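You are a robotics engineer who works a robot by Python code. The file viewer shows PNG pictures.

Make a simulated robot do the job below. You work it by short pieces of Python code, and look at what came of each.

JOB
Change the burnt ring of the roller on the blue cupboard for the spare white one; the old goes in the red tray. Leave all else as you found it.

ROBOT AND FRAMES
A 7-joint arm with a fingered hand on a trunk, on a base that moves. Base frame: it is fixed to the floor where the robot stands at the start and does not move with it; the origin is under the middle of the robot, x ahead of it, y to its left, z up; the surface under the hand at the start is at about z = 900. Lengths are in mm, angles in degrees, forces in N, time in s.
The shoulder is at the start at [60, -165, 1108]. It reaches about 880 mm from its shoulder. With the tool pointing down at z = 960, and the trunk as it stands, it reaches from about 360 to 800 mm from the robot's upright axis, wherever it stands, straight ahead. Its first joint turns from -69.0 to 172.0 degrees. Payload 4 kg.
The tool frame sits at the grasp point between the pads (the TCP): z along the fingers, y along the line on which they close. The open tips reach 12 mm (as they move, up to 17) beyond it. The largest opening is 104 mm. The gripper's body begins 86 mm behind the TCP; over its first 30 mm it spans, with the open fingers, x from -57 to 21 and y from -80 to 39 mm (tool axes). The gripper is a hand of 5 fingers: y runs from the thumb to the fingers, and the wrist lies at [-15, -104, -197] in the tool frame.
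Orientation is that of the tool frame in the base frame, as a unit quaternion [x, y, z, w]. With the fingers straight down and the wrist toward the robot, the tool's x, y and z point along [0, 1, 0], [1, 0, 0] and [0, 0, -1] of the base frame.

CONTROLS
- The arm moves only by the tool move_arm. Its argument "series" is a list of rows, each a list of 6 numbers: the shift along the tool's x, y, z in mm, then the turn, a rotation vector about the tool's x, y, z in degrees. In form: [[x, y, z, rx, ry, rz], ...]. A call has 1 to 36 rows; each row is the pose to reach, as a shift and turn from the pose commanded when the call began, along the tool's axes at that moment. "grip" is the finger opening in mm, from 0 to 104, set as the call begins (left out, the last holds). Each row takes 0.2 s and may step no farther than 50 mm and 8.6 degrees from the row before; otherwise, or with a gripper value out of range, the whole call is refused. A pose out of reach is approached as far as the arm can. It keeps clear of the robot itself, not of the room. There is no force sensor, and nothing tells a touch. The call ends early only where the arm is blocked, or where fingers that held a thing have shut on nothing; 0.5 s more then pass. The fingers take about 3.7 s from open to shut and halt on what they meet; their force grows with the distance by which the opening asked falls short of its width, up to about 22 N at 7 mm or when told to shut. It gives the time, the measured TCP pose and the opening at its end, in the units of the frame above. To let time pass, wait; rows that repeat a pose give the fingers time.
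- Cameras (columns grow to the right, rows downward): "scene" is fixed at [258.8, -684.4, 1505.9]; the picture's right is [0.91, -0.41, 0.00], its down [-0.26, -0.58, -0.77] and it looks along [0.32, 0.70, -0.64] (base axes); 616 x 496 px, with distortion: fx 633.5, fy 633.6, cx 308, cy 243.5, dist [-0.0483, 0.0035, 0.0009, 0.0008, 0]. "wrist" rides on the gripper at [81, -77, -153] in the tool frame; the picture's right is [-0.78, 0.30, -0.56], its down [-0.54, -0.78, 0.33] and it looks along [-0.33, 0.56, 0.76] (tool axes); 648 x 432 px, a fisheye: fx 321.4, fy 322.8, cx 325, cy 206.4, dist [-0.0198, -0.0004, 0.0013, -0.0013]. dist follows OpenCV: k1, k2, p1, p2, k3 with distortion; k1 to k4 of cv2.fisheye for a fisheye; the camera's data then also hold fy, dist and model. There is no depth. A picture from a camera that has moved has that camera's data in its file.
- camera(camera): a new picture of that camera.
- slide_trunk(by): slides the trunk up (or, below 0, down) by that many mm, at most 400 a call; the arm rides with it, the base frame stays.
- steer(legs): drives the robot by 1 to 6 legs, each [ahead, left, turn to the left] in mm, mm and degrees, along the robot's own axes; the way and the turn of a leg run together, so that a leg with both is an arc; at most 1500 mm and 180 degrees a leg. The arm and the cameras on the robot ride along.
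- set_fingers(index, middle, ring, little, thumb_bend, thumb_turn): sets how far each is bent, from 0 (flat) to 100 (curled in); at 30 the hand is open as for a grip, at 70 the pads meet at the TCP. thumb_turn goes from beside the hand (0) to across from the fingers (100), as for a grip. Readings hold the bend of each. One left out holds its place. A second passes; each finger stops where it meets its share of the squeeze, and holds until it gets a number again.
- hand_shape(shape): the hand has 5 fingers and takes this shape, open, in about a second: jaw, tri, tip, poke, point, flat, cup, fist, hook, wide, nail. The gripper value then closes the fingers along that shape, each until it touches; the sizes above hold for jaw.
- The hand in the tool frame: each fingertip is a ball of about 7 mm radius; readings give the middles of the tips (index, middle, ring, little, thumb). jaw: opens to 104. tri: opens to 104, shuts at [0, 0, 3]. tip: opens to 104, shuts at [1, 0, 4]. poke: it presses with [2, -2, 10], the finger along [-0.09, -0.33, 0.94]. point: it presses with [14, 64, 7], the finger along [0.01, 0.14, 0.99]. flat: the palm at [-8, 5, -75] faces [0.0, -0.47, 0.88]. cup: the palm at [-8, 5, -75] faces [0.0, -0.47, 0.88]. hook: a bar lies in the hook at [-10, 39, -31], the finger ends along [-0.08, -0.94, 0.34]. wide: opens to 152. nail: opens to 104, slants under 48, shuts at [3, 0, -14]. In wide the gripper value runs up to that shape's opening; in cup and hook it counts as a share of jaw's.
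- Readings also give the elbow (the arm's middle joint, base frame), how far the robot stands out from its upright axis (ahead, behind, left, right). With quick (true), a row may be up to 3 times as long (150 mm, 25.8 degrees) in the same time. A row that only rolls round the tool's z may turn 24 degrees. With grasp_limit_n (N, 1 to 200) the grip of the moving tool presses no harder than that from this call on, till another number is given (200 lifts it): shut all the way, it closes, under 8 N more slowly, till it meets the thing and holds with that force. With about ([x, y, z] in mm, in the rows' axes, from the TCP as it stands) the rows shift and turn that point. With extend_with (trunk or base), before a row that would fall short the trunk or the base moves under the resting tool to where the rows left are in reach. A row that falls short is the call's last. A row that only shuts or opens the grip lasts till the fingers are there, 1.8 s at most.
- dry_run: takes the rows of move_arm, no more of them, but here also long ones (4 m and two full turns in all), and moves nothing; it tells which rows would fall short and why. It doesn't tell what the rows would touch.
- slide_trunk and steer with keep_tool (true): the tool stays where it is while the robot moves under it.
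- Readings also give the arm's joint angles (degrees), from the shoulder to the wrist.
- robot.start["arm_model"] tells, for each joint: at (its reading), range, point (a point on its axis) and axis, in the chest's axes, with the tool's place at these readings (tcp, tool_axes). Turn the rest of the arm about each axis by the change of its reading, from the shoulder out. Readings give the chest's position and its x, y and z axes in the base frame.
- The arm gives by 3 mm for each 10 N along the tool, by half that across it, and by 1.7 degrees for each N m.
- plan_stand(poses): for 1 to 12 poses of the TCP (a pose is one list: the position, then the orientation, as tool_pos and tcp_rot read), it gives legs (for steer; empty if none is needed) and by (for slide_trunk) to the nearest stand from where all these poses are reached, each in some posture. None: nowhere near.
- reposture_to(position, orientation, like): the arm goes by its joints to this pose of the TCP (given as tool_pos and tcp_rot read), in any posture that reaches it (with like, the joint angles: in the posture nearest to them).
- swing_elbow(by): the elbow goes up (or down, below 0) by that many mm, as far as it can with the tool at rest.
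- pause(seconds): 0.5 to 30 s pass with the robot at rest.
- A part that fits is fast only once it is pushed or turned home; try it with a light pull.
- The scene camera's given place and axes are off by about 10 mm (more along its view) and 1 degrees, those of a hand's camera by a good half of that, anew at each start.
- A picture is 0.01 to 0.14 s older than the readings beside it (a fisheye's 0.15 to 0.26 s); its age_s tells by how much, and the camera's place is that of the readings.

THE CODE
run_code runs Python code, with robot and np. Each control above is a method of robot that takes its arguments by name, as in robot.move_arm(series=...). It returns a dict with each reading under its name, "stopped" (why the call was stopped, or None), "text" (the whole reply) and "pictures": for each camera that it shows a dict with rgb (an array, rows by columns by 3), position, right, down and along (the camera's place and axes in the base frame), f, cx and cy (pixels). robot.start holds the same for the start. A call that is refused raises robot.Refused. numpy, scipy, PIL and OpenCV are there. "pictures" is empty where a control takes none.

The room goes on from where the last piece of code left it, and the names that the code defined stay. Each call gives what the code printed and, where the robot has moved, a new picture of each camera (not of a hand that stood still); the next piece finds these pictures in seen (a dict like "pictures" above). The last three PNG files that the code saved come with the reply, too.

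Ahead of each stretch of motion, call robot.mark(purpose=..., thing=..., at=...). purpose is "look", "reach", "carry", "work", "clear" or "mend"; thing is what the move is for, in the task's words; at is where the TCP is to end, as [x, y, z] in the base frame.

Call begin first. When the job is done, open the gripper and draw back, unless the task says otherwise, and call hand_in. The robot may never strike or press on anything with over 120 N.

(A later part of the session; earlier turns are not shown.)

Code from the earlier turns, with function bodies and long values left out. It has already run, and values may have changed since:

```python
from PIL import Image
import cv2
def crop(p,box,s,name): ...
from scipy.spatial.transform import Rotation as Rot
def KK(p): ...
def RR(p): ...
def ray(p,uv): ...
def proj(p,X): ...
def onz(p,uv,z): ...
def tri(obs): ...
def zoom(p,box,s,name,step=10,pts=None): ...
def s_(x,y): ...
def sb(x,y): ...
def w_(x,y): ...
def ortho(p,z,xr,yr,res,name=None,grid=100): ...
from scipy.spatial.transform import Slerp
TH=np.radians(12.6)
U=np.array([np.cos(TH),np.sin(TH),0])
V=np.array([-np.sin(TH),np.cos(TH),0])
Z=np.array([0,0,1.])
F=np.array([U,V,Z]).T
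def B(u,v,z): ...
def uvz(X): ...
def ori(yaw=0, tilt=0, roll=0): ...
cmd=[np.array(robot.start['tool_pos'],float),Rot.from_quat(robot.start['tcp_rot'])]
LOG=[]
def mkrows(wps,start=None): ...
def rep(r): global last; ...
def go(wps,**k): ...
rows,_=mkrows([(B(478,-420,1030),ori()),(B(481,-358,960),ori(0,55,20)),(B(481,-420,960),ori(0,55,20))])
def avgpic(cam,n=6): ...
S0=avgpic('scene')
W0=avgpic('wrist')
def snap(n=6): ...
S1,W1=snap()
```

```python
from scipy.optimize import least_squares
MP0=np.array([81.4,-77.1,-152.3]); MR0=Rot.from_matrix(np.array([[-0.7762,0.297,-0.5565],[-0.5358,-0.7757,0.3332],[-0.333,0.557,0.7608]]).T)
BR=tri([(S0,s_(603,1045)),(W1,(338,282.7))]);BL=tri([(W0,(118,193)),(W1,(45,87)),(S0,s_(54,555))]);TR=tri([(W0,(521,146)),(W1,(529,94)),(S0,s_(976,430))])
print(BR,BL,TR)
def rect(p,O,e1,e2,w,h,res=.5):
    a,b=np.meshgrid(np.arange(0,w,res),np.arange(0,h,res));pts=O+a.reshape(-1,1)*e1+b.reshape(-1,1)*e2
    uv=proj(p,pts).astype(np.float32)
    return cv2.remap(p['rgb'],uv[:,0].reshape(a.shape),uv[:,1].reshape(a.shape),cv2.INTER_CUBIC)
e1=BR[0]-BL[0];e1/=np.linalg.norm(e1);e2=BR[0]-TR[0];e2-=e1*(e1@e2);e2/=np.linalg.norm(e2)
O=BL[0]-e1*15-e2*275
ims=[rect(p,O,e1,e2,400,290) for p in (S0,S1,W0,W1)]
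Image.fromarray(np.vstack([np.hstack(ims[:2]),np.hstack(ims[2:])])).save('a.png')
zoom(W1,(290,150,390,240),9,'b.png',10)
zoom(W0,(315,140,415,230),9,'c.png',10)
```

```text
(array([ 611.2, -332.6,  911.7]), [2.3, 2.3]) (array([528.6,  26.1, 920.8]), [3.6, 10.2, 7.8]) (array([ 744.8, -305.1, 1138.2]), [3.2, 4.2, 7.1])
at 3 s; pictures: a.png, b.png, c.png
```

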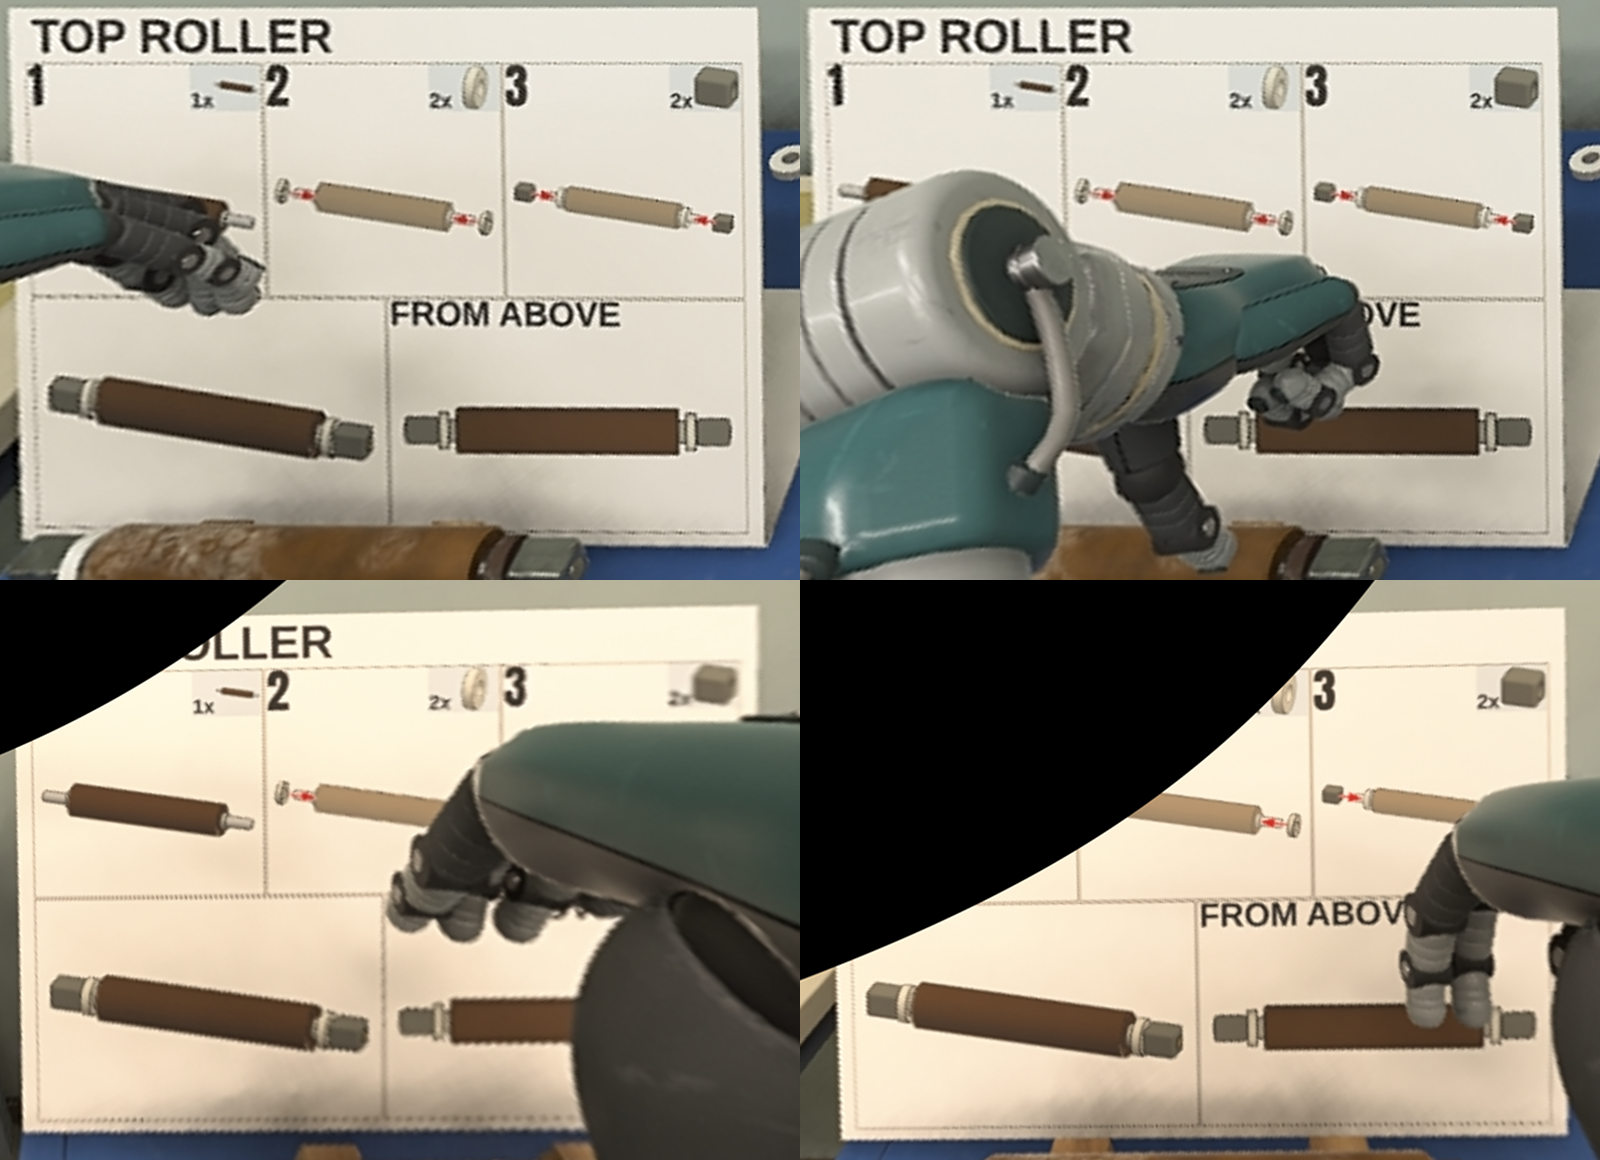

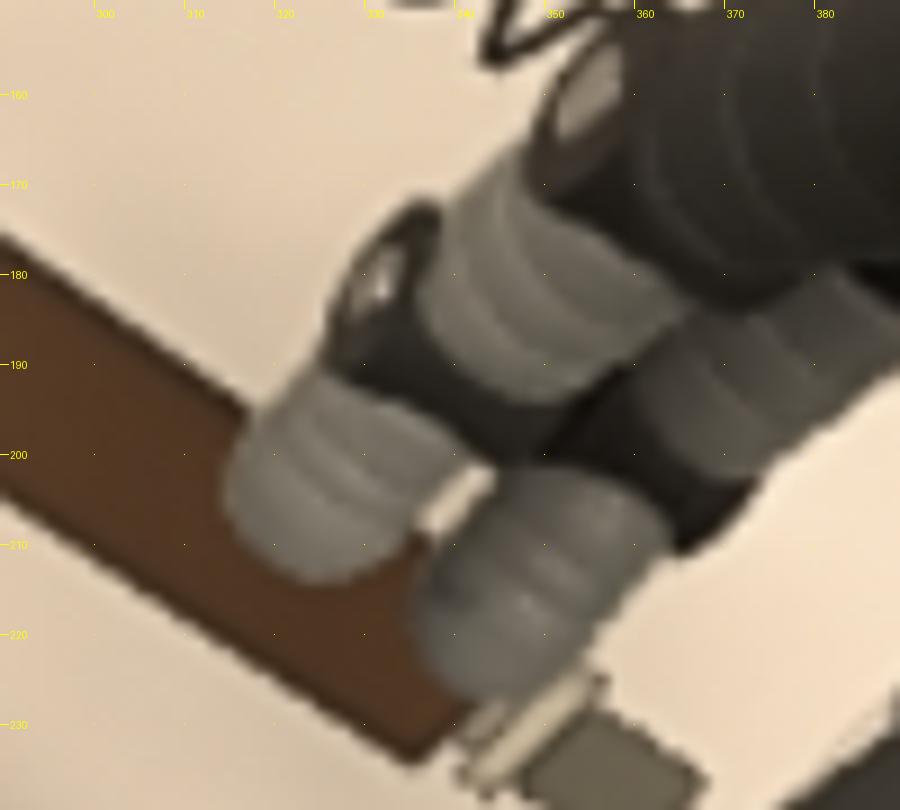

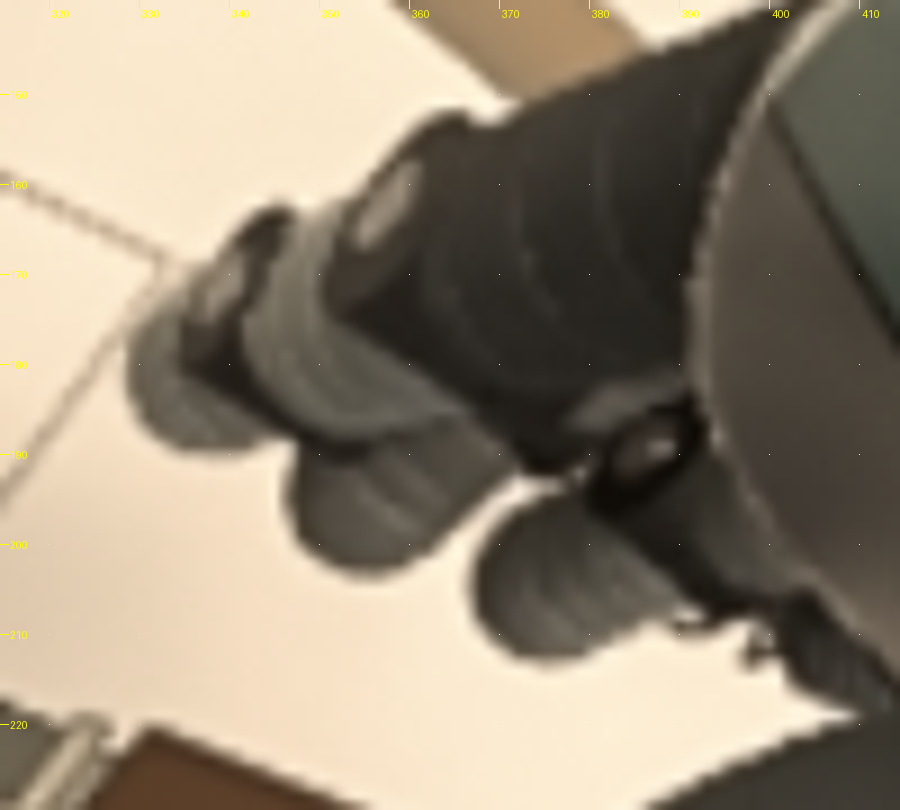

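```python
feat=[(230,36),(300,36),(205,100),(236,87),(277,86),(440,100),(475,88),(515,86),(681,100),(717,88),(235,220),(295,192),(472,220),(535,194),(705,220),(420,314),(470,314),(530,314),(575,314),(85,397),(335,437),(440,430),(695,430)]
REFB=cv2.cvtColor(ims[0],cv2.COLOR_RGB2GRAY)
OBS={}  # name -> {view:uv}
def bpt(x,y): return O+e1*x*.5+e2*y*.5
def match(ref,im,x,y,h=22,sr=30):
    T=ref[y-h:y+h+1,x-h:x+h+1]; pad=cv2.copyMakeBorder(im,80,80,80,80,cv2.BORDER_CONSTANT)
    I=pad[80+y-h-sr:80+y+h+sr+1,80+x-h-sr:80+x+h+sr+1]
    m=cv2.matchTemplate(cv2.GaussianBlur(I,(0,0),1.2),cv2.GaussianBlur(T,(0,0),1.2),cv2.TM_CCOEFF_NORMED)
    j,i=np.unravel_index(m.argmax(),m.shape)
    if not(0<i<2*sr and 0<j<2*sr): return 0,x,y
    dx=.5*(m[j,i-1]-m[j,i+1])/(m[j,i-1]-2*m[j,i]+m[j,i+1]);dy=.5*(m[j-1,i]-m[j+1,i])/(m[j-1,i]-2*m[j,i]+m[j+1,i])
    return m[j,i],x+i-sr+dx,y+j-sr+dy
for k,(x,y) in enumerate(feat):
    OBS['b%d'%k]={'S':proj(S0,bpt(x,y))[0]}
    for n,p,im in (('W0',W0,ims[2]),('W1',W1,ims[3])):
        s,a,b=match(REFB,cv2.cvtColor(im,cv2.COLOR_RGB2GRAY),x,y)
        if s>.93: OBS['b%d'%k][n]=proj(p,bpt(a,b))[0]
print({k:list(v) for k,v in OBS.items()})
OBS['standR']={'S':(345.6,349.6),'W1':(216.8,311.5)}
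OBS['standL']={'S':(276.8,281.0),'W1':(70,218),'W0':w_(281,1015)}
OBS['postR']={'S':(347.6,319.0),'W1':(227,296.5)}
OBS['postL']={'S':sb(205,408),'W1':(99,216)}
OBS['postLb']={'S':sb(207,546),'W1':(102,231.5)}
OBS['cloth']={'S':(457.3,438),'W1':(358.7,350.3),'W0':(411.5,332)}
OBS['BRc']={'S':s_(603,1046),'W1':(338.2,282.8)}
VIEWS={'W0':W0,'W1':W1}
W0['cmd']=(W0['tp'].copy(),W0['tr']);W0['tips']=np.array(robot.start['fingertips'])
TIPW=[(W1['tips'][0],(325.2,203.8)),(W1['tips'][1],(345.6,217.3)),(W0['tips'][0],(338.4,180.4)),(W0['tips'][1],(355.5,194.1)),(W0['tips'][2],(376.2,203.8))]
TIPS=[]
def mkcam(p,pos,R):
    q=dict(p);M=R.as_matrix();q.update(position=np.array(pos),right=M[:,0],down=M[:,1],along=M[:,2]);return q
def toolprior(w):
    Rc=Rot.from_matrix(RR(w))*MR0.inv(); pc=w['position']-Rc.apply(MP0)
    return (w['tp']+pc+w['cmd'][0])/3, Rot.concatenate([w['tr'],Rc,w['cmd'][1]]).mean()
SR0=Rot.from_matrix(RR(S0));SP0=S0['position'].copy()
def BA(verbose=True):
    global SC,MP,MR,TP,PT
    names=[k for k,v in OBS.items() if len(v)>1]; vs=list(VIEWS); pri={v:toolprior(VIEWS[v]) for v in vs}
    X0=np.array([tri([((S0 if v=='S' else VIEWS[v]),uv) for v,uv in OBS[k].items()])[0] for k in names])
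    idx={v:[i for i,k in enumerate(names) if v in OBS[k]] for v in vs+['S']}
    uvs={v:np.array([OBS[names[i]][v] for i in idx[v]],float) for v in idx}
    sg={v:np.array([.35 if names[i][0]=='b' else .7 for i in idx[v]])[:,None] for v in idx}
    bi=[i for i,k in enumerate(names) if k[0]=='b'];n0=12+6*len(vs)
    def un(x):
        sc=mkcam(S0,SP0+x[:3],Rot.from_rotvec(x[3:6],degrees=True)*SR0)
        mp=MP0+x[6:9];mr=Rot.from_rotvec(x[9:12],degrees=True)*MR0
        tp={v:(pri[v][0]+x[12+6*i:15+6*i],Rot.from_rotvec(x[15+6*i:18+6*i],degrees=True)*pri[v][1]) for i,v in enumerate(vs)}
        return sc,mp,mr,tp,x[n0:].reshape(-1,3)
    def res(x):
        sc,mp,mr,tp,X=un(x); r=[x[:3]/9,x[3:6]/.8,x[6:9]/4.5,x[9:12]/.5]
        for i,v in enumerate(vs):
            r+=[x[12+6*i:15+6*i]/.6,x[15+6*i:18+6*i]/.15]
            c=mkcam(W0,tp[v][0]+tp[v][1].apply(mp),tp[v][1]*mr)
            if idx[v]: r.append(((proj(c,X[idx[v]])-uvs[v])/sg[v]).ravel())
        r.append(((proj(sc,X[idx['S']])-uvs['S'])/sg['S']).ravel())
        c=mkcam(W0,mp,mr); r.append(((proj(c,[t for t,_ in TIPW])-np.array([u for _,u in TIPW]))/1.).ravel())
        for v,t,u in TIPS: r.append((proj(sc,tp[v][0]+tp[v][1].apply(t))[0]-u)/1.)
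        Y=X[bi]-X[bi].mean(0);n=np.linalg.svd(Y)[2][2];n*=np.sign(n[0]);r.append(Y@n/.2)
        return np.concatenate(r)
    s=least_squares(res,np.r_[np.zeros(n0),X0.ravel()],loss='soft_l1',f_scale=2)
    SC,MP,MR,TP,X=un(s.x);PT=dict(zip(names,X)); sd=np.sqrt(np.diag(np.linalg.inv(s.jac.T@s.jac)))
    if verbose:
        print('rms',np.sqrt(np.mean(s.fun**2)),'max',abs(s.fun).max());print(np.round(s.x[:n0].reshape(-1,6),2).tolist());print('sd',sd[:12])
        for i,k in enumerate(names):
            if k[0] not in 'bt': print(k,uvz(X[i]),sd[n0+3*i:n0+3*i+3])
def wc(v): return mkcam(VIEWS[v],TP[v][0]+TP[v][1].apply(MP),TP[v][1]*MR)
def scn(s): q=dict(SC);q['rgb']=s['rgb'];return q
BA()
tp=TP['W1'][0]+TP['W1'][1].apply(W1['tips'])
zoom(S1,(335,235,455,315),9,'a.png',10,proj(SC,tp)); print(proj(SC,tp)); print(proj(wc('W1'),tp))
```

```text
{'b0': ['S'], 'b1': ['S', 'W0'], 'b2': ['S', 'W0'], 'b3': ['S', 'W0'], 'b4': ['S', 'W0'], 'b5': ['S', 'W0'], 'b6': ['S', 'W0'], 'b7': ['S', 'W0', 'W1'], 'b8': ['S', 'W0', 'W1'], 'b9': ['S', 'W0', 'W1'], 'b10': ['S'], 'b11': ['S', 'W0'], 'b12': ['S', 'W1'], 'b13': ['S', 'W1'], 'b14': ['S'], 'b15': ['S', 'W1'], 'b16': ['S', 'W1'], 'b17': ['S', 'W1'], 'b18': ['S', 'W1'], 'b19': ['S', 'W0', 'W1'], 'b20': ['S', 'W0', 'W1'], 'b21': ['S', 'W0', 'W1'], 'b22': ['S']}
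rms 0.3198336456098256 max 1.888580995631429
[[2.78, -7.87, -0.4, -0.95, 0.15, 0.45], [-3.21, -3.77, -0.95, -0.1, -0.2, 0.27], [0.3, -0.07, 0.11, 0.05, -0.0, 0.03], [-0.31, 0.1, -0.1, -0.06, -0.03, -0.02]]
sd [5.1 4.5 4.9 0.3 0.4 0.3 1.6 2.  2.4 0.4 0.3 0.3]
standR [ 438.3 -361.2  908.1] [2.2 1.5 2.9]
standL [ 439.2 -211.6  905.7] [2.2 1.6 2.8]
postR [ 444.8 -353.8  951.9] [2.1 1.4 2.7]
postL [ 444.6 -244.8  953.1] [2.1 1.6 3.2]
postLb [ 444.8 -244.   910.7] [2.2 1.7 3.3]
cloth [ 463.9 -523.8  898.6] [2.5 2.  2.8]
BRc [ 524.2 -470.6  900.5] [2.5 1.7 2.8]
[[405.9 260.9]
 [416.2 269.3]
 [401.8 252.8]
 [410.  255. ]
 [360.2 291. ]]
[[325.8 203.3]
 [345.4 217.3]
 [419.9 269.8]
 [442.2 277.9]
 [299.6 315.6]]
at 3 s; pictures: a.png
```

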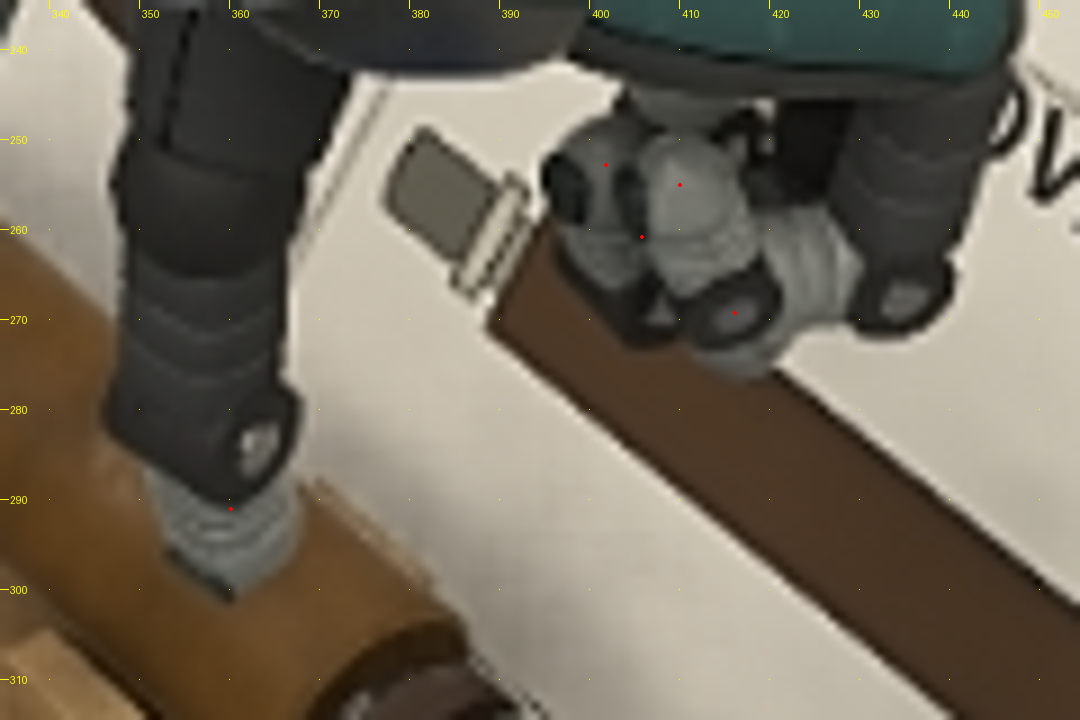

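```python
TIPS=[('W1',W1['tips'][4],np.array((360.3,292.2))),('W1',W1['tips'][1],np.array((416.5,270))),('W1',W1['tips'][3],np.array((410.5,255.3)))]
BA()
from scipy.ndimage import map_coordinates, gaussian_filter1d
def edge(p,uv,n,L=3):
    t=np.arange(-L-1.5,L+1.51,.1);n=np.array(n)/np.linalg.norm(n);pts=np.array(uv)+t[:,None]*n;tt=np.array([-n[1],n[0]])
    prof=np.mean([[map_coordinates(p['rgb'][...,c].astype(float),(pts+k*tt)[:,::-1].T,order=1) for c in range(3)] for k in (-.7,0,.7)],0)
    g=np.linalg.norm(gaussian_filter1d(prof,5,axis=1,order=1),axis=0)*10;g[abs(t)>L]=0;i=g.argmax();return pts[i],g[i]
def seg(p,a,b,n,L=2.5):
    a,b=np.array(a,float),np.array(b,float);d=b-a
    return [edge(p,a+d*t,(-d[1],d[0]),L)[0] for t in np.linspace(0,1,n)]
def sil():
    w1=wc('W1');s=scn(S0)
    return [(w1,u) for u in seg(w1,(66,172),(81,184),5)+seg(w1,(233,284),(251,293.5),5)+seg(w1,(93,131.5),(110,143.5),5)+seg(w1,(145,169),(162,181),4)+seg(w1,(256,241),(273,251.5),5)]+[(s,u) for u in seg(s,(358,280),(368,288),4)+seg(s,sb(440,345),sb(580,465),5)+seg(s,sb(255,190),sb(320,247),4)+seg(s,sb(140,290),sb(180,332),3)]
def fitaxis(obs):
    rs=[ray(p,u) for p,u in obs]
    def res(x):
        a=B(x[0],-380,x[1]);d=B(x[2],1,x[3]);o=[]
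        for c,r in rs:
            n=np.cross(d,r);n/=np.linalg.norm(n);o.append(abs(n@(a-c))-x[4])
        return np.r_[o,x[3]*100]
    s=least_squares(res,[472,955,0,0,18],loss='soft_l1',f_scale=.4);print(np.round(s.x,4).tolist(),s.fun);return s.x
AX=fitaxis(sil())
def onplane(p,uv,n,c):
    o,d=ray(p,uv);return o+d*(c-n@o)/(n@d)
print('journal end',uvz(onplane(SC,(399.6,336),U,AX[0])),uvz(onz(SC,(399.6,336),AX[1])))
print('corner',uvz(tri([(SC,(405,326.5)),(wc('W1'),(316,284))])[0]))
def circ(u,v,z,r,n=60): return np.array([B(u+r*np.cos(t),v,z+r*np.sin(t)) for t in np.linspace(0,2*np.pi,n,endpoint=False)])
def boxpts(u,v0,v1,z,h,hz=None):
    hz=hz or h;o=[]
    for t in np.linspace(-1,1,12):
        for a in(-1,1):
            for v in(v0,v1): o+=[B(u+a*h,v,z+t*hz),B(u+t*h,v,z+a*hz)]
            for b in(-1,1): o.append(B(u+a*h,(v0+v1)/2+t*(v1-v0)/2,z+b*hz))
    return np.array(o)
ve=uvz(onplane(SC,(399.6,336),U,AX[0]))[1]
M=np.vstack([boxpts(AX[0],ve,ve+26,AX[1],11),circ(AX[0],ve+26,AX[1],15),circ(AX[0],ve+34,AX[1],15),circ(AX[0],ve+40,AX[1],AX[4])])
zoom(W1,(230,240,330,325),10,'a.png',10,proj(wc('W1'),M))
zoom(S0,(345,285,420,355),13,'c.png',10,proj(SC,M))
```

```text
rms 0.320552385765679 max 1.9084318286598148
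[[3.09, -6.74, -0.27, -0.93, 0.2, 0.42], [-2.99, -4.01, -1.32, -0.12, -0.18, 0.32], [0.32, -0.17, 0.1, 0.04, -0.0, 0.02], [-0.34, 0.19, -0.1, -0.05, -0.03, -0.01]]
sd [3.8 3.9 4.1 0.3 0.3 0.3 1.1 1.4 1.4 0.4 0.3 0.3]
standR [ 438.  -360.6  909. ] [1.3 1.2 1.8]
standL [ 439.1 -211.3  906.6] [1.5 1.3 1.8]
postR [ 444.5 -353.3  952.7] [1.1 1.  1.6]
postL [ 444.3 -244.5  954. ] [1.3 1.3 2.3]
postLb [ 444.6 -243.7  911.7] [1.5 1.4 2.4]
cloth [ 463.5 -523.   899.3] [1.5 1.6 1.8]
BRc [ 523.8 -470.   901.3] [1.5 1.4 1.8]
[474.407, 954.0928, -0.0038, 0.0058, 18.2009] [ 0.1  0.1  0.2  0.1  0.1 -0.2 -0.  -0.   0.  -0.   0.   0.1 -0.1 -0.  -0.   0.  -0.1  0.   0.1  0.1  0.1  0.2  0.1  0.  -0.5 -0.1 -0.1 -0.1  0.1
 -0.2 -0.3 -0.1 -0.1  0.2  0.4 -0.1  0.2 -1.2 -1.   1.2  0.6]
journal end [ 474.4 -410.5  955.2] [ 475.2 -409.8  954.1]
corner [ 481.9 -410.3  966.8]
at 3 s; pictures: a.png, c.png
```

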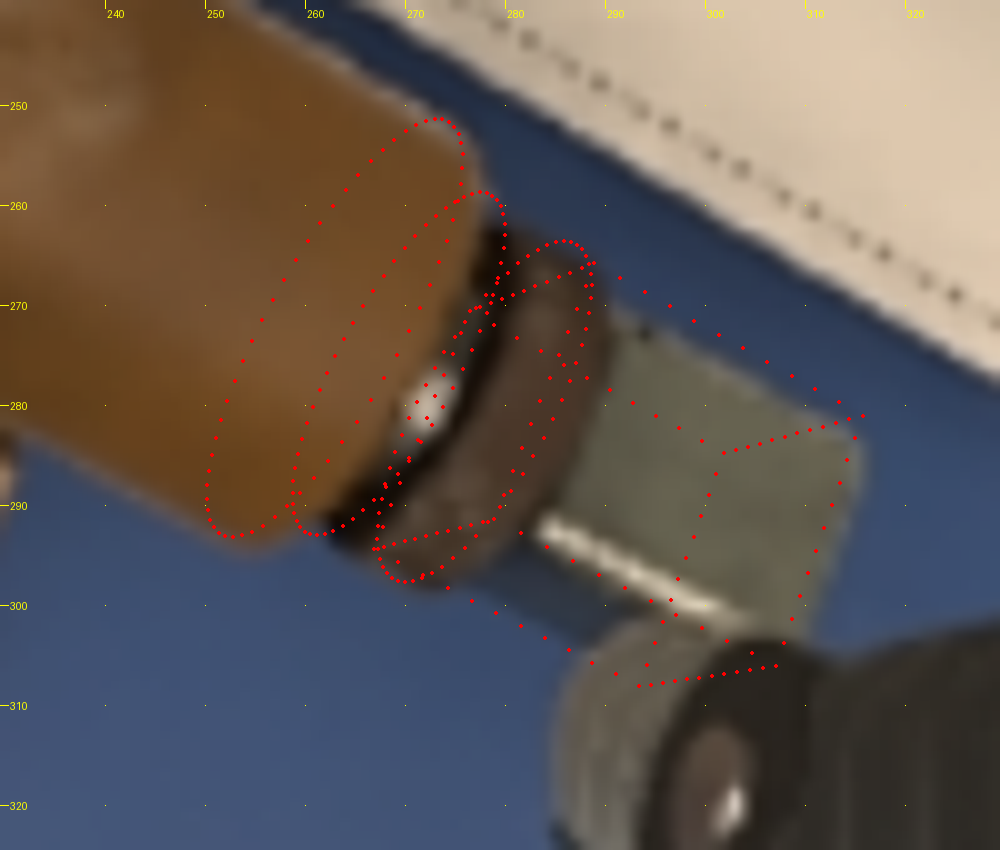

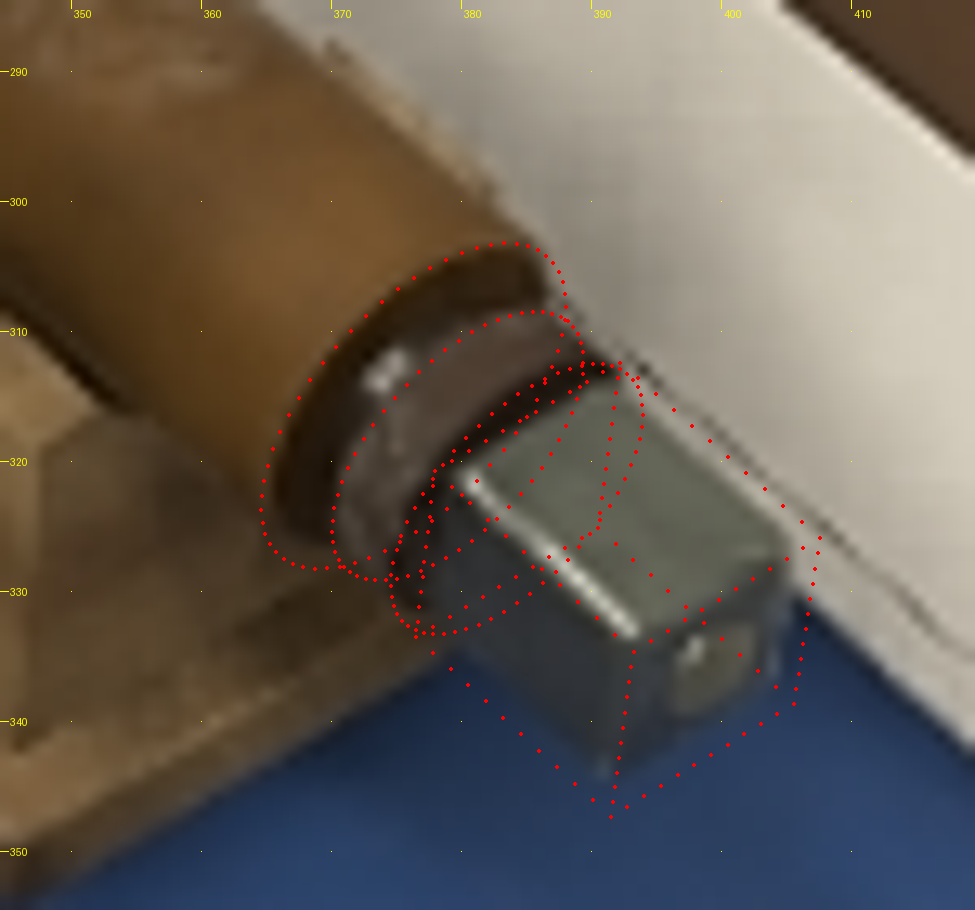

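```python
robot.mark(purpose='reach',thing='end block of the roller',at=B(474.5,-399,959).tolist())
rep(robot.hand_shape(shape='tip'))
go([(B(474.5,-399.5,985),ori(),9),(B(474.5,-399.5,958.5),ori(),7)],grip=40)
S2,W2=snap()
VIEWS['W2']=W2;TP['W2']=toolprior(W2)
M=np.vstack([boxpts(AX[0],ve,ve+25,AX[1],10),circ(AX[0],ve+25,AX[1],15),circ(AX[0],ve+33,AX[1],15),circ(AX[0],ve+39,AX[1],AX[4])])
zoom(W2,(210,160,380,330),6,'a.png',10,proj(wc('W2'),M))
zoom(S2,(335,275,455,375),9,'c.png',10)
```

```text
t 4.2 stopped None uvz [ 476.4 -378.2 1026.1] err [0.4 1.8 1.1] rot err [0.25, 0.05, -0.1] gap 96.4
 q [71.3, 63.9, -45.6, 107.1, 73.7, -85.0, 24.0] elbow [ 110.  -499.5 1068.9] chest z 1110.4
 tips [[0.0, 56.0, 1.8], [-9.9, -3.8, -41.4], [-25.0, -7.8, -55.1], [-36.6, -8.1, -60.6], [-0.3, -58.9, 1.9]] [32.0, 90.0, 95.0, 96.0, 30.0, 97.0]
t 6.6 stopped None uvz [ 475.8 -398.2  960.3] err [1.3 1.3 1.8] rot err [0.25, 0.05, -0.1] gap 38.6
 q [61.8, 68.4, -46.7, 107.9, 71.4, -74.4, 21.9] elbow [  79.4 -504.6 1056.3] chest z 1110.4
 tips [[0.5, 27.5, 4.3], [-9.3, -3.7, -47.3], [-25.0, -7.8, -55.1], [-35.7, -8.6, -61.4], [-0.6, -27.7, 2.7]] [54.0, 93.0, 95.0, 96.0, 55.0, 100.0]
at 7 s; pictures: scene, wrist, a.png, c.png
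```

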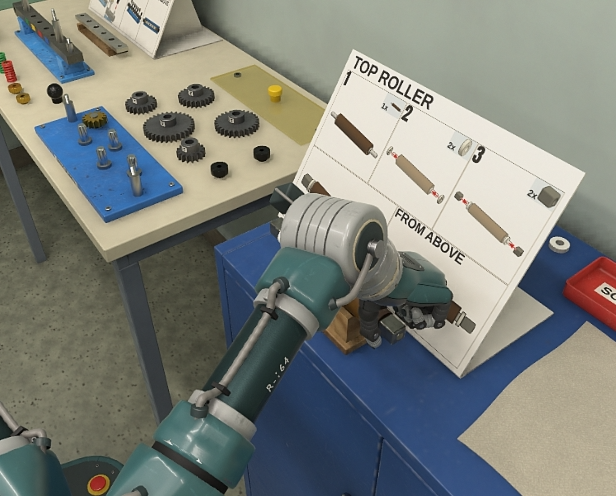

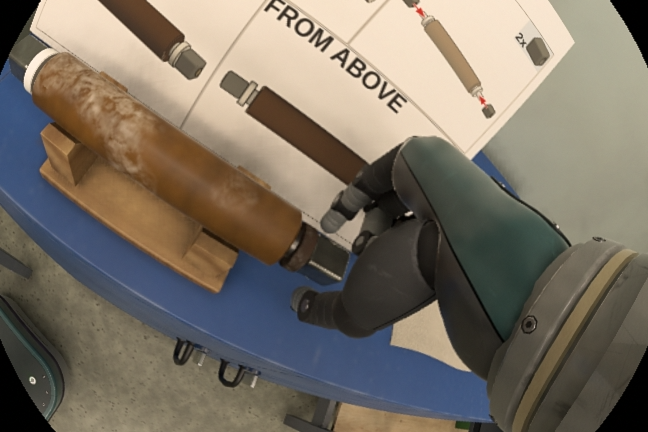

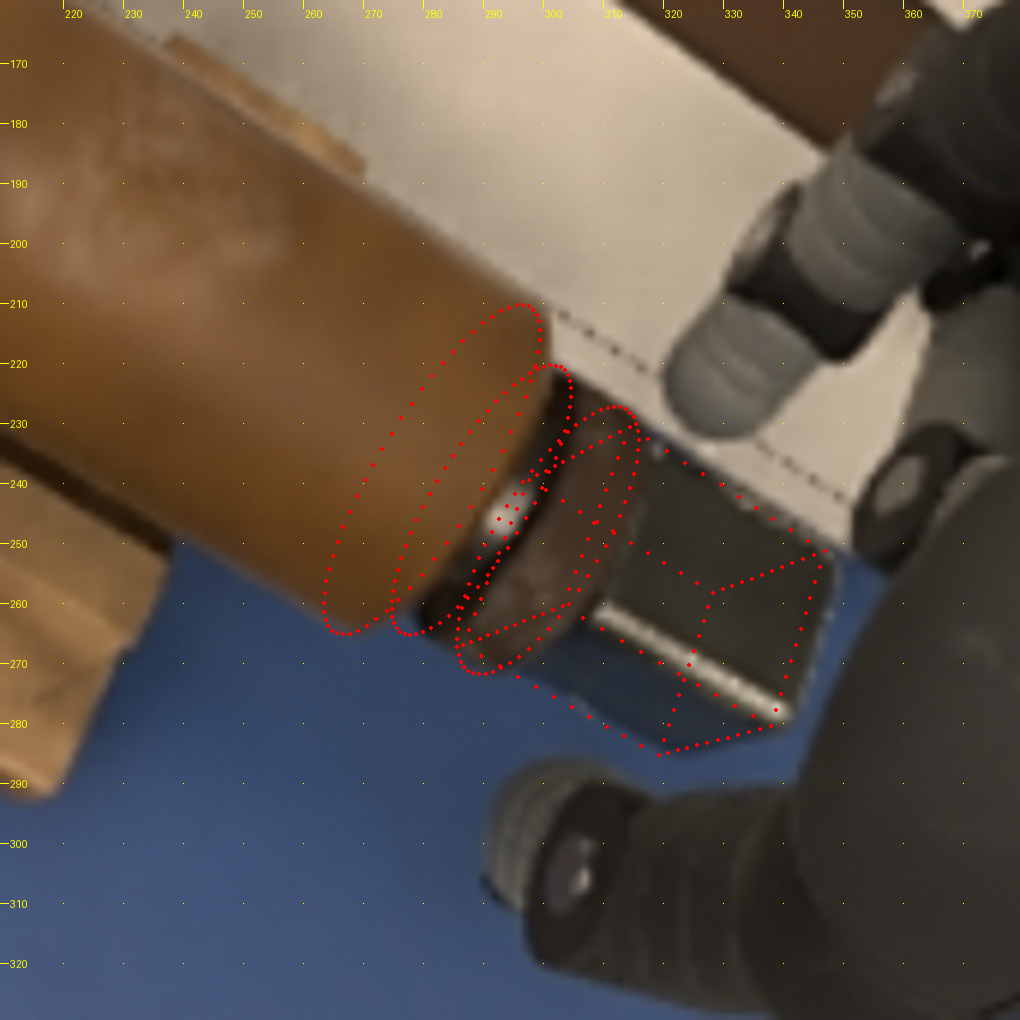

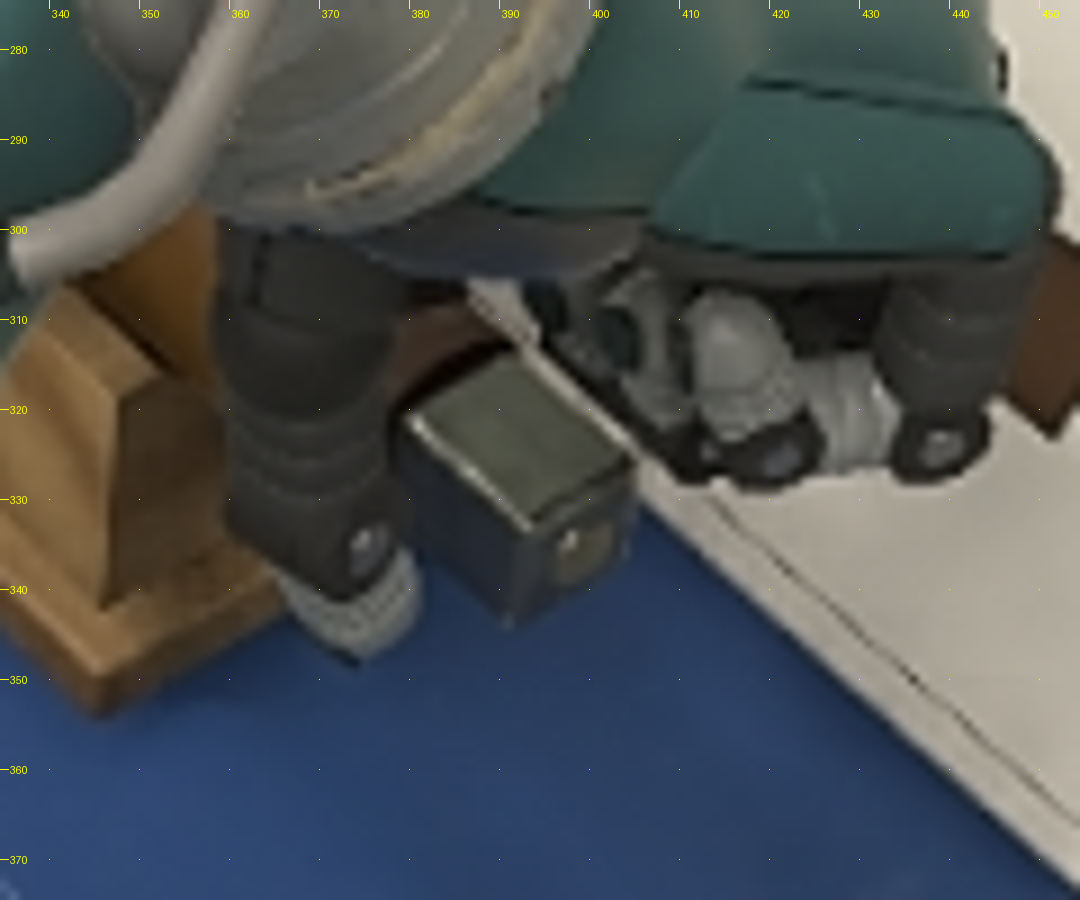

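```python
def setboard():
    global O,e1,e2
    Y=np.array([v for k,v in PT.items() if k[0]=='b']);c=Y.mean(0);n=np.linalg.svd(Y-c)[2][2];n*=np.sign(n[0])
    e1=np.cross(n,Z);e1/=np.linalg.norm(e1);e2=np.cross(n,e1);e2*=-np.sign(e2[2])
    b=PT['BRc']-n*((PT['BRc']-c)@n);O=b-e1*385-e2*278
    print('board n',np.round(uvz(n),3).tolist(),'BR',uvz(b),'TR',uvz(b-e2*272))
gray=lambda im: cv2.cvtColor(im,cv2.COLOR_RGB2GRAY)
def addview(n,w,thr=.93,sr=14):
    VIEWS[n]=w;TP[n]=toolprior(w);c=wc(n);im=gray(rect(c,O,e1,e2,400,290));ref=gray(rect(scn(S0),O,e1,e2,400,290));m=0
    for k,(x,y) in enumerate(feat):
        X=onplane(SC,OBS['b%d'%k]['S'],np.cross(e1,e2),np.cross(e1,e2)@O);fx,fy=(X-O)@e1*2,(X-O)@e2*2;x,y=int(round(fx)),int(round(fy))
        if y<23: continue
        s,a,b=match(ref,im,x,y,sr=sr)
        if s>thr: OBS['b%d'%k][n]=proj(c,bpt(a+fx-x,b+fy-y))[0];m+=1
    print(n,'matches',m)
BIAS=B(.4,.9,.8)
def toolprior(w):
    Rc=Rot.from_matrix(RR(w))*MR0.inv(); pc=w['position']-Rc.apply(MP0)
    return .4*w['tp']+.3*pc+.3*(w['cmd'][0]+BIAS), Rot.concatenate([w['tr'],Rc,w['cmd'][1]]).mean()
setboard();addview('W2',W2)
OBS['standR']['W2']=(217.5,293);OBS['postR']['W2']=(231,267);OBS['cloth']['W2']=(390.5,344.3)
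TIPW.append((W2['tips'][0],(330.3,222.3)))
TIPS.append(('W2',W2['tips'][4],np.array((373.8,340.3))))
BA()
def sil2():
    w=wc('W2');return sil()[:-4]+[(w,u) for u in seg(w,(241,250.5),(262,263),5)+seg(w,(274,193),(296,208),5)+seg(w,(218,160.5),(232,168.5),4)]
AX=fitaxis(sil2());print('tool',uvz(TP['W2'][0]),uvz(cmd[0]),[uvz(TP[v][0]-VIEWS[v]['cmd'][0]) for v in TP])
print('journal end',uvz(onplane(SC,(399.6,336),U,AX[0])),uvz(onz(SC,(399.6,336),AX[1])))
print(uvz(onz(wc('W2'),(345.5,266),AX[1]+9.5)))
```

```text
board n [0.867, -0.005, -0.498] BR [ 521.9 -470.   902.4] TR [ 657.4 -470.7 1138.2]
W2 matches 8
rms 0.335229562690704 max 2.177778620746011
[[3.72, -6.04, -0.3, -0.97, 0.15, 0.47], [-3.03, -4.05, -0.96, -0.2, -0.24, 0.25], [0.42, -0.2, 0.04, 0.04, 0.03, 0.02], [-0.18, 0.18, -0.03, -0.07, 0.0, -0.03], [-0.24, 0.05, -0.01, 0.02, -0.09, 0.03]]
sd [3.6 3.3 3.5 0.3 0.3 0.3 0.9 1.1 1.2 0.3 0.2 0.3]
standR [ 438.4 -360.7  909.5] [1.  0.8 1.6]
standL [ 439.5 -211.4  907. ] [1.4 1.2 1.7]
postR [ 444.9 -352.9  952.8] [0.9 0.7 1.4]
postL [ 444.8 -244.5  954.3] [1.2 1.2 2.2]
postLb [ 445.  -243.7  912. ] [1.3 1.3 2.3]
cloth [ 464.1 -523.   900.4] [1.1 1.2 1.4]
BRc [ 524.4 -469.8  901.9] [1.2 1.  1.6]
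[475.0165, 954.8447, -0.005, 0.0013, 18.1648] [ 0.1  0.1  0.1  0.1  0.1 -0.1  0.1  0.1  0.2  0.2  0.1  0.2  0.   0.1  0.1  0.  -0.1  0.1  0.1 -0.1 -0.   0.1 -0.  -0.1 -0.5 -0.2 -0.2 -0.3  0.2
 -0.2 -0.3 -0.2 -0.2  0.4  0.5  0.1  0.2 -0.5 -0.4 -0.4 -0.3  0.8  0.6  0.4  0.6  0.5 -0.6 -0.6 -0.6 -0.5  0.1]
tool [ 474.8 -397.9  959.7] [ 474.5 -399.5  958.5] [array([0.8, 0.3, 0. ]), array([-0.3,  1.7,  0.3]), array([0.3, 1.6, 1.2])]
journal end [ 475.  -410.3  955.6] [ 475.5 -409.8  954.8]
[ 475.5 -412.2  964.3]
at 7 s; pictures: none, as the robot has not moved
```

```python
G_BLK=cmd[0].copy()
go([(G_BLK,ori())],grip=0,grasp_limit_n=18)
S3,W3=snap()
DV=B(-.004,1,0)
robot.mark(purpose='work',thing='end block of the roller',at=(G_BLK-35*DV).tolist())
go([(G_BLK-9*DV,ori(),3)])
S4,W4=snap()
def side(ps,box,s,name):
    ims=[]
    for p in ps: zoom(p,box,s,'/tmp/t.bmp',10);ims.append(np.array(Image.open('/tmp/t.bmp')))
    Image.fromarray(np.hstack(ims)).save(name)
side([W3,W4],(240,190,370,320),6,'a.png');side([S3,S4],(335,275,455,375),6,'b.png')
```

```text
t 8.3 stopped None uvz [ 475.8 -398.   960.1] err [1.3 1.5 1.6] rot err [0.25, 0.05, -0.1] gap 15.2
 q [61.7, 68.4, -46.7, 107.9, 71.4, -74.4, 21.9] elbow [  79.9 -505.4 1055.8] chest z 1110.3
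 tips [[0.8, 12.4, 3.8], [-9.2, -4.6, -51.9], [-25.0, -7.1, -59.7], [-35.3, -8.1, -65.5], [0.3, -18.5, 3.2]] [66.0, 96.0, 98.0, 99.0, 62.0, 100.0]
t 9.4 stopped None uvz [ 474.1 -407.2  959.2] err [-0.5  1.3  0.7] rot err [0.25, 0.05, -0.1] gap 14.5
 q [61.5, 68.9, -46.4, 106.7, 72.1, -73.9, 20.3] elbow [  77.6 -505.  1056.8] chest z 1110.3
 tips [[0.8, 12.4, 3.8], [-8.9, -2.6, -59.1], [-26.0, -3.7, -66.1], [-36.9, -6.2, -69.9], [0.3, -18.5, 3.2]] [66.0, 100.0, 100.0, 100.0, 62.0, 100.0]
at 9 s; pictures: scene, wrist, a.png, b.png
```

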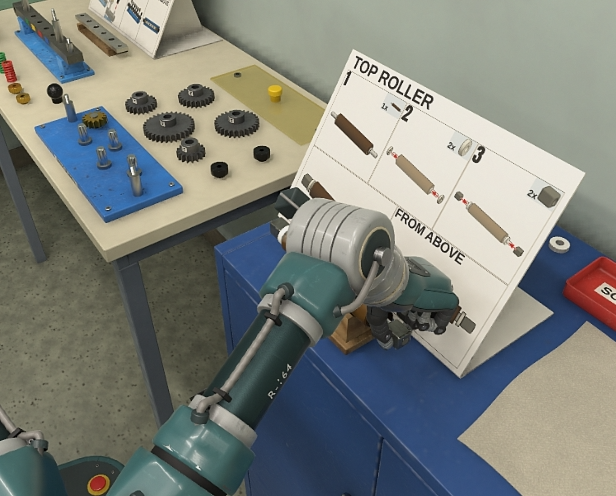

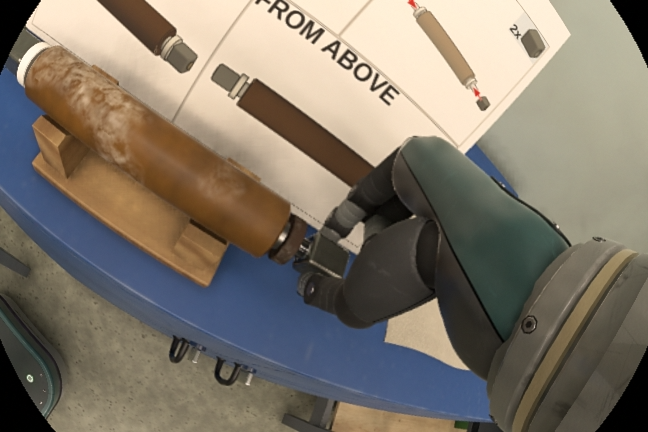

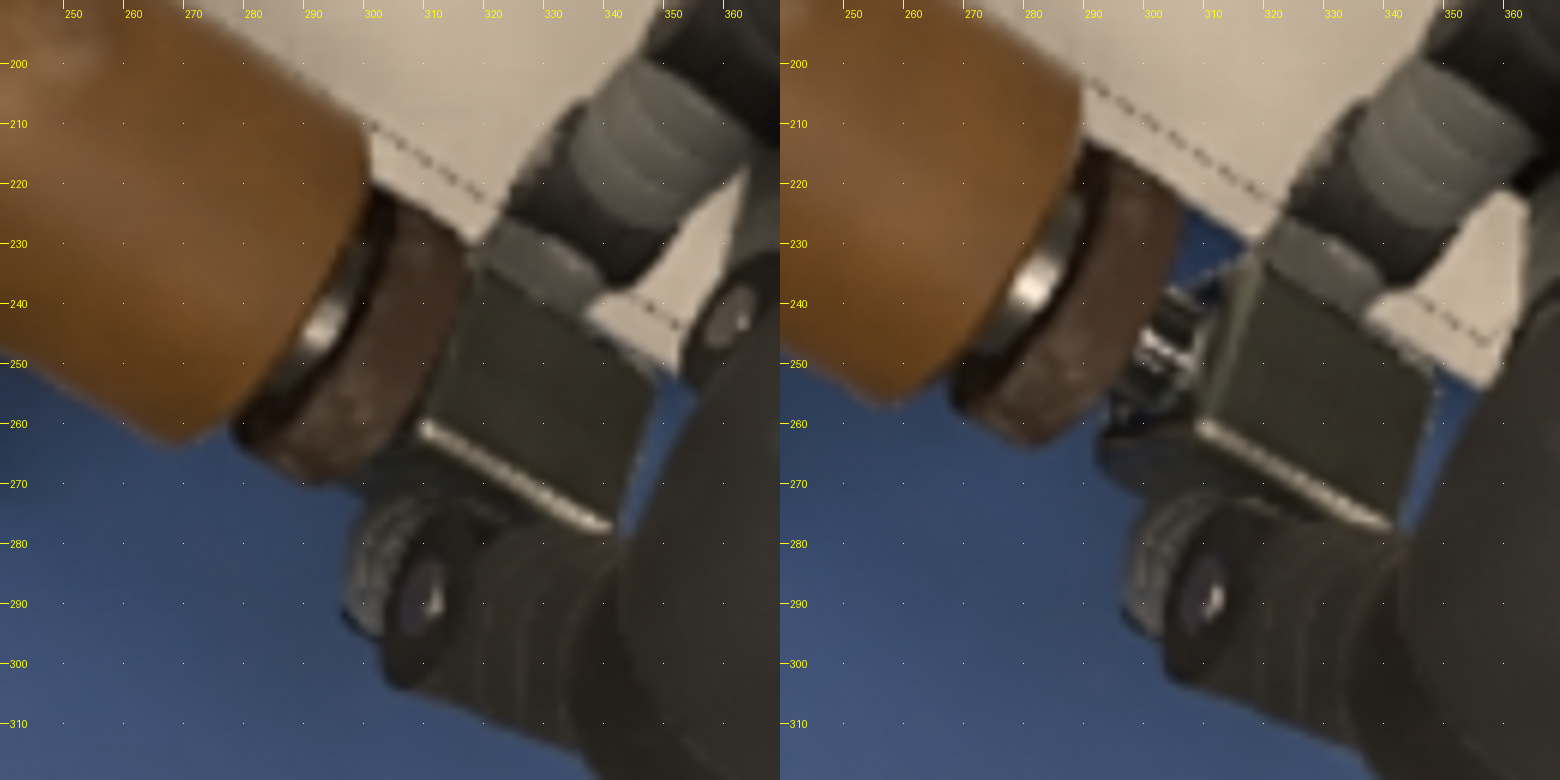

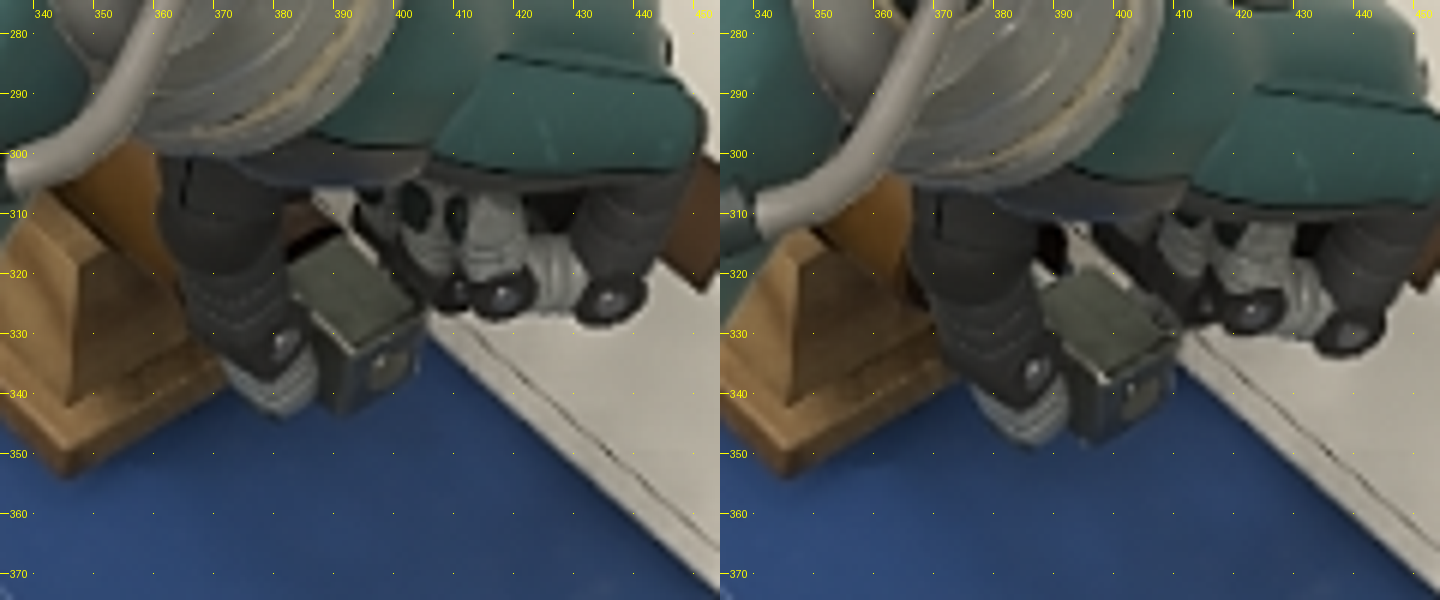

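```python
VIEWS['W3']=W3;TP['W3']=TP['W2'];w=wc('W3');del VIEWS['W3']
def intool(X,v): return TP[v][1].inv().apply(X-TP[v][0])
CT=lambda p=None: mkcam(p or W0,MP,MR)
print(proj(CT(),W3['tips'][[0,4]]),proj(CT(),W2['tips'][[0,4]]))
for n,a,b in (('near top corner',(393.3,333.7),(342,278.5)),('far top',(405,326.5),(349,252.5)),('near bottom',(391.3,344.3),(322,285.5)),('thumb',(379,336.3),(311,286.2)),('hl start',(380,321),(309,260.5))):
    X,e=tri([(SC,a),(w,b)]);print(n,intool(X,'W3'),e)
def ball(c,X,r):
    d=X-c['position'];d/=np.linalg.norm(d);a=np.cross(d,[0.3,0.1,1]);a/=np.linalg.norm(a);b=np.cross(d,a)
    return proj(c,[X+r*(a*np.cos(t)+b*np.sin(t)) for t in np.linspace(0,6.28,30)])
def balls(c,tips,T=None):
    X=tips if T is None else T[0]+T[1].apply(tips)
    return np.vstack([ball(c,X[0],7),ball(c,X[4],8)])
def side(ps,box,s,name,pts=None):
    ims=[]
    for i,p in enumerate(ps): zoom(p,box,s,'/tmp/t.bmp',10,pts[i] if pts else None);ims.append(np.array(Image.open('/tmp/t.bmp')))
    Image.fromarray(np.hstack(ims)).save(name)
def gam(p,g=.6): q=dict(p);q['rgb']=(255*(p['rgb']/255.)**g).astype(np.uint8);return q
side([gam(W2),gam(W3)],(275,195,365,325),8,'a.png',[balls(CT(),p['tips']) for p in (W2,W3)])
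side([gam(S2),gam(S3)],(355,300,420,360),11,'b.png',[balls(SC,p['tips'],TP['W2']) for p in (W2,W3)])
```

```text
[[323.9 240.8]
 [309.3 285.7]] [[330.7 221.6]
 [306.  300.7]]
near top corner [-12.3 -10.1  -7.6] [0.8, 0.8]
far top [-12.    7.7  -7.3] [0.5, 0.5]
near bottom [-11.8 -11.1  11.1] [0.0, 0.0]
thumb [  0.1 -19.5   2.1] [0.8, 0.8]
hl start [ 10.9 -10.1  -7.4] [0.2, 0.2]
at 9 s; pictures: a.png, b.png
```

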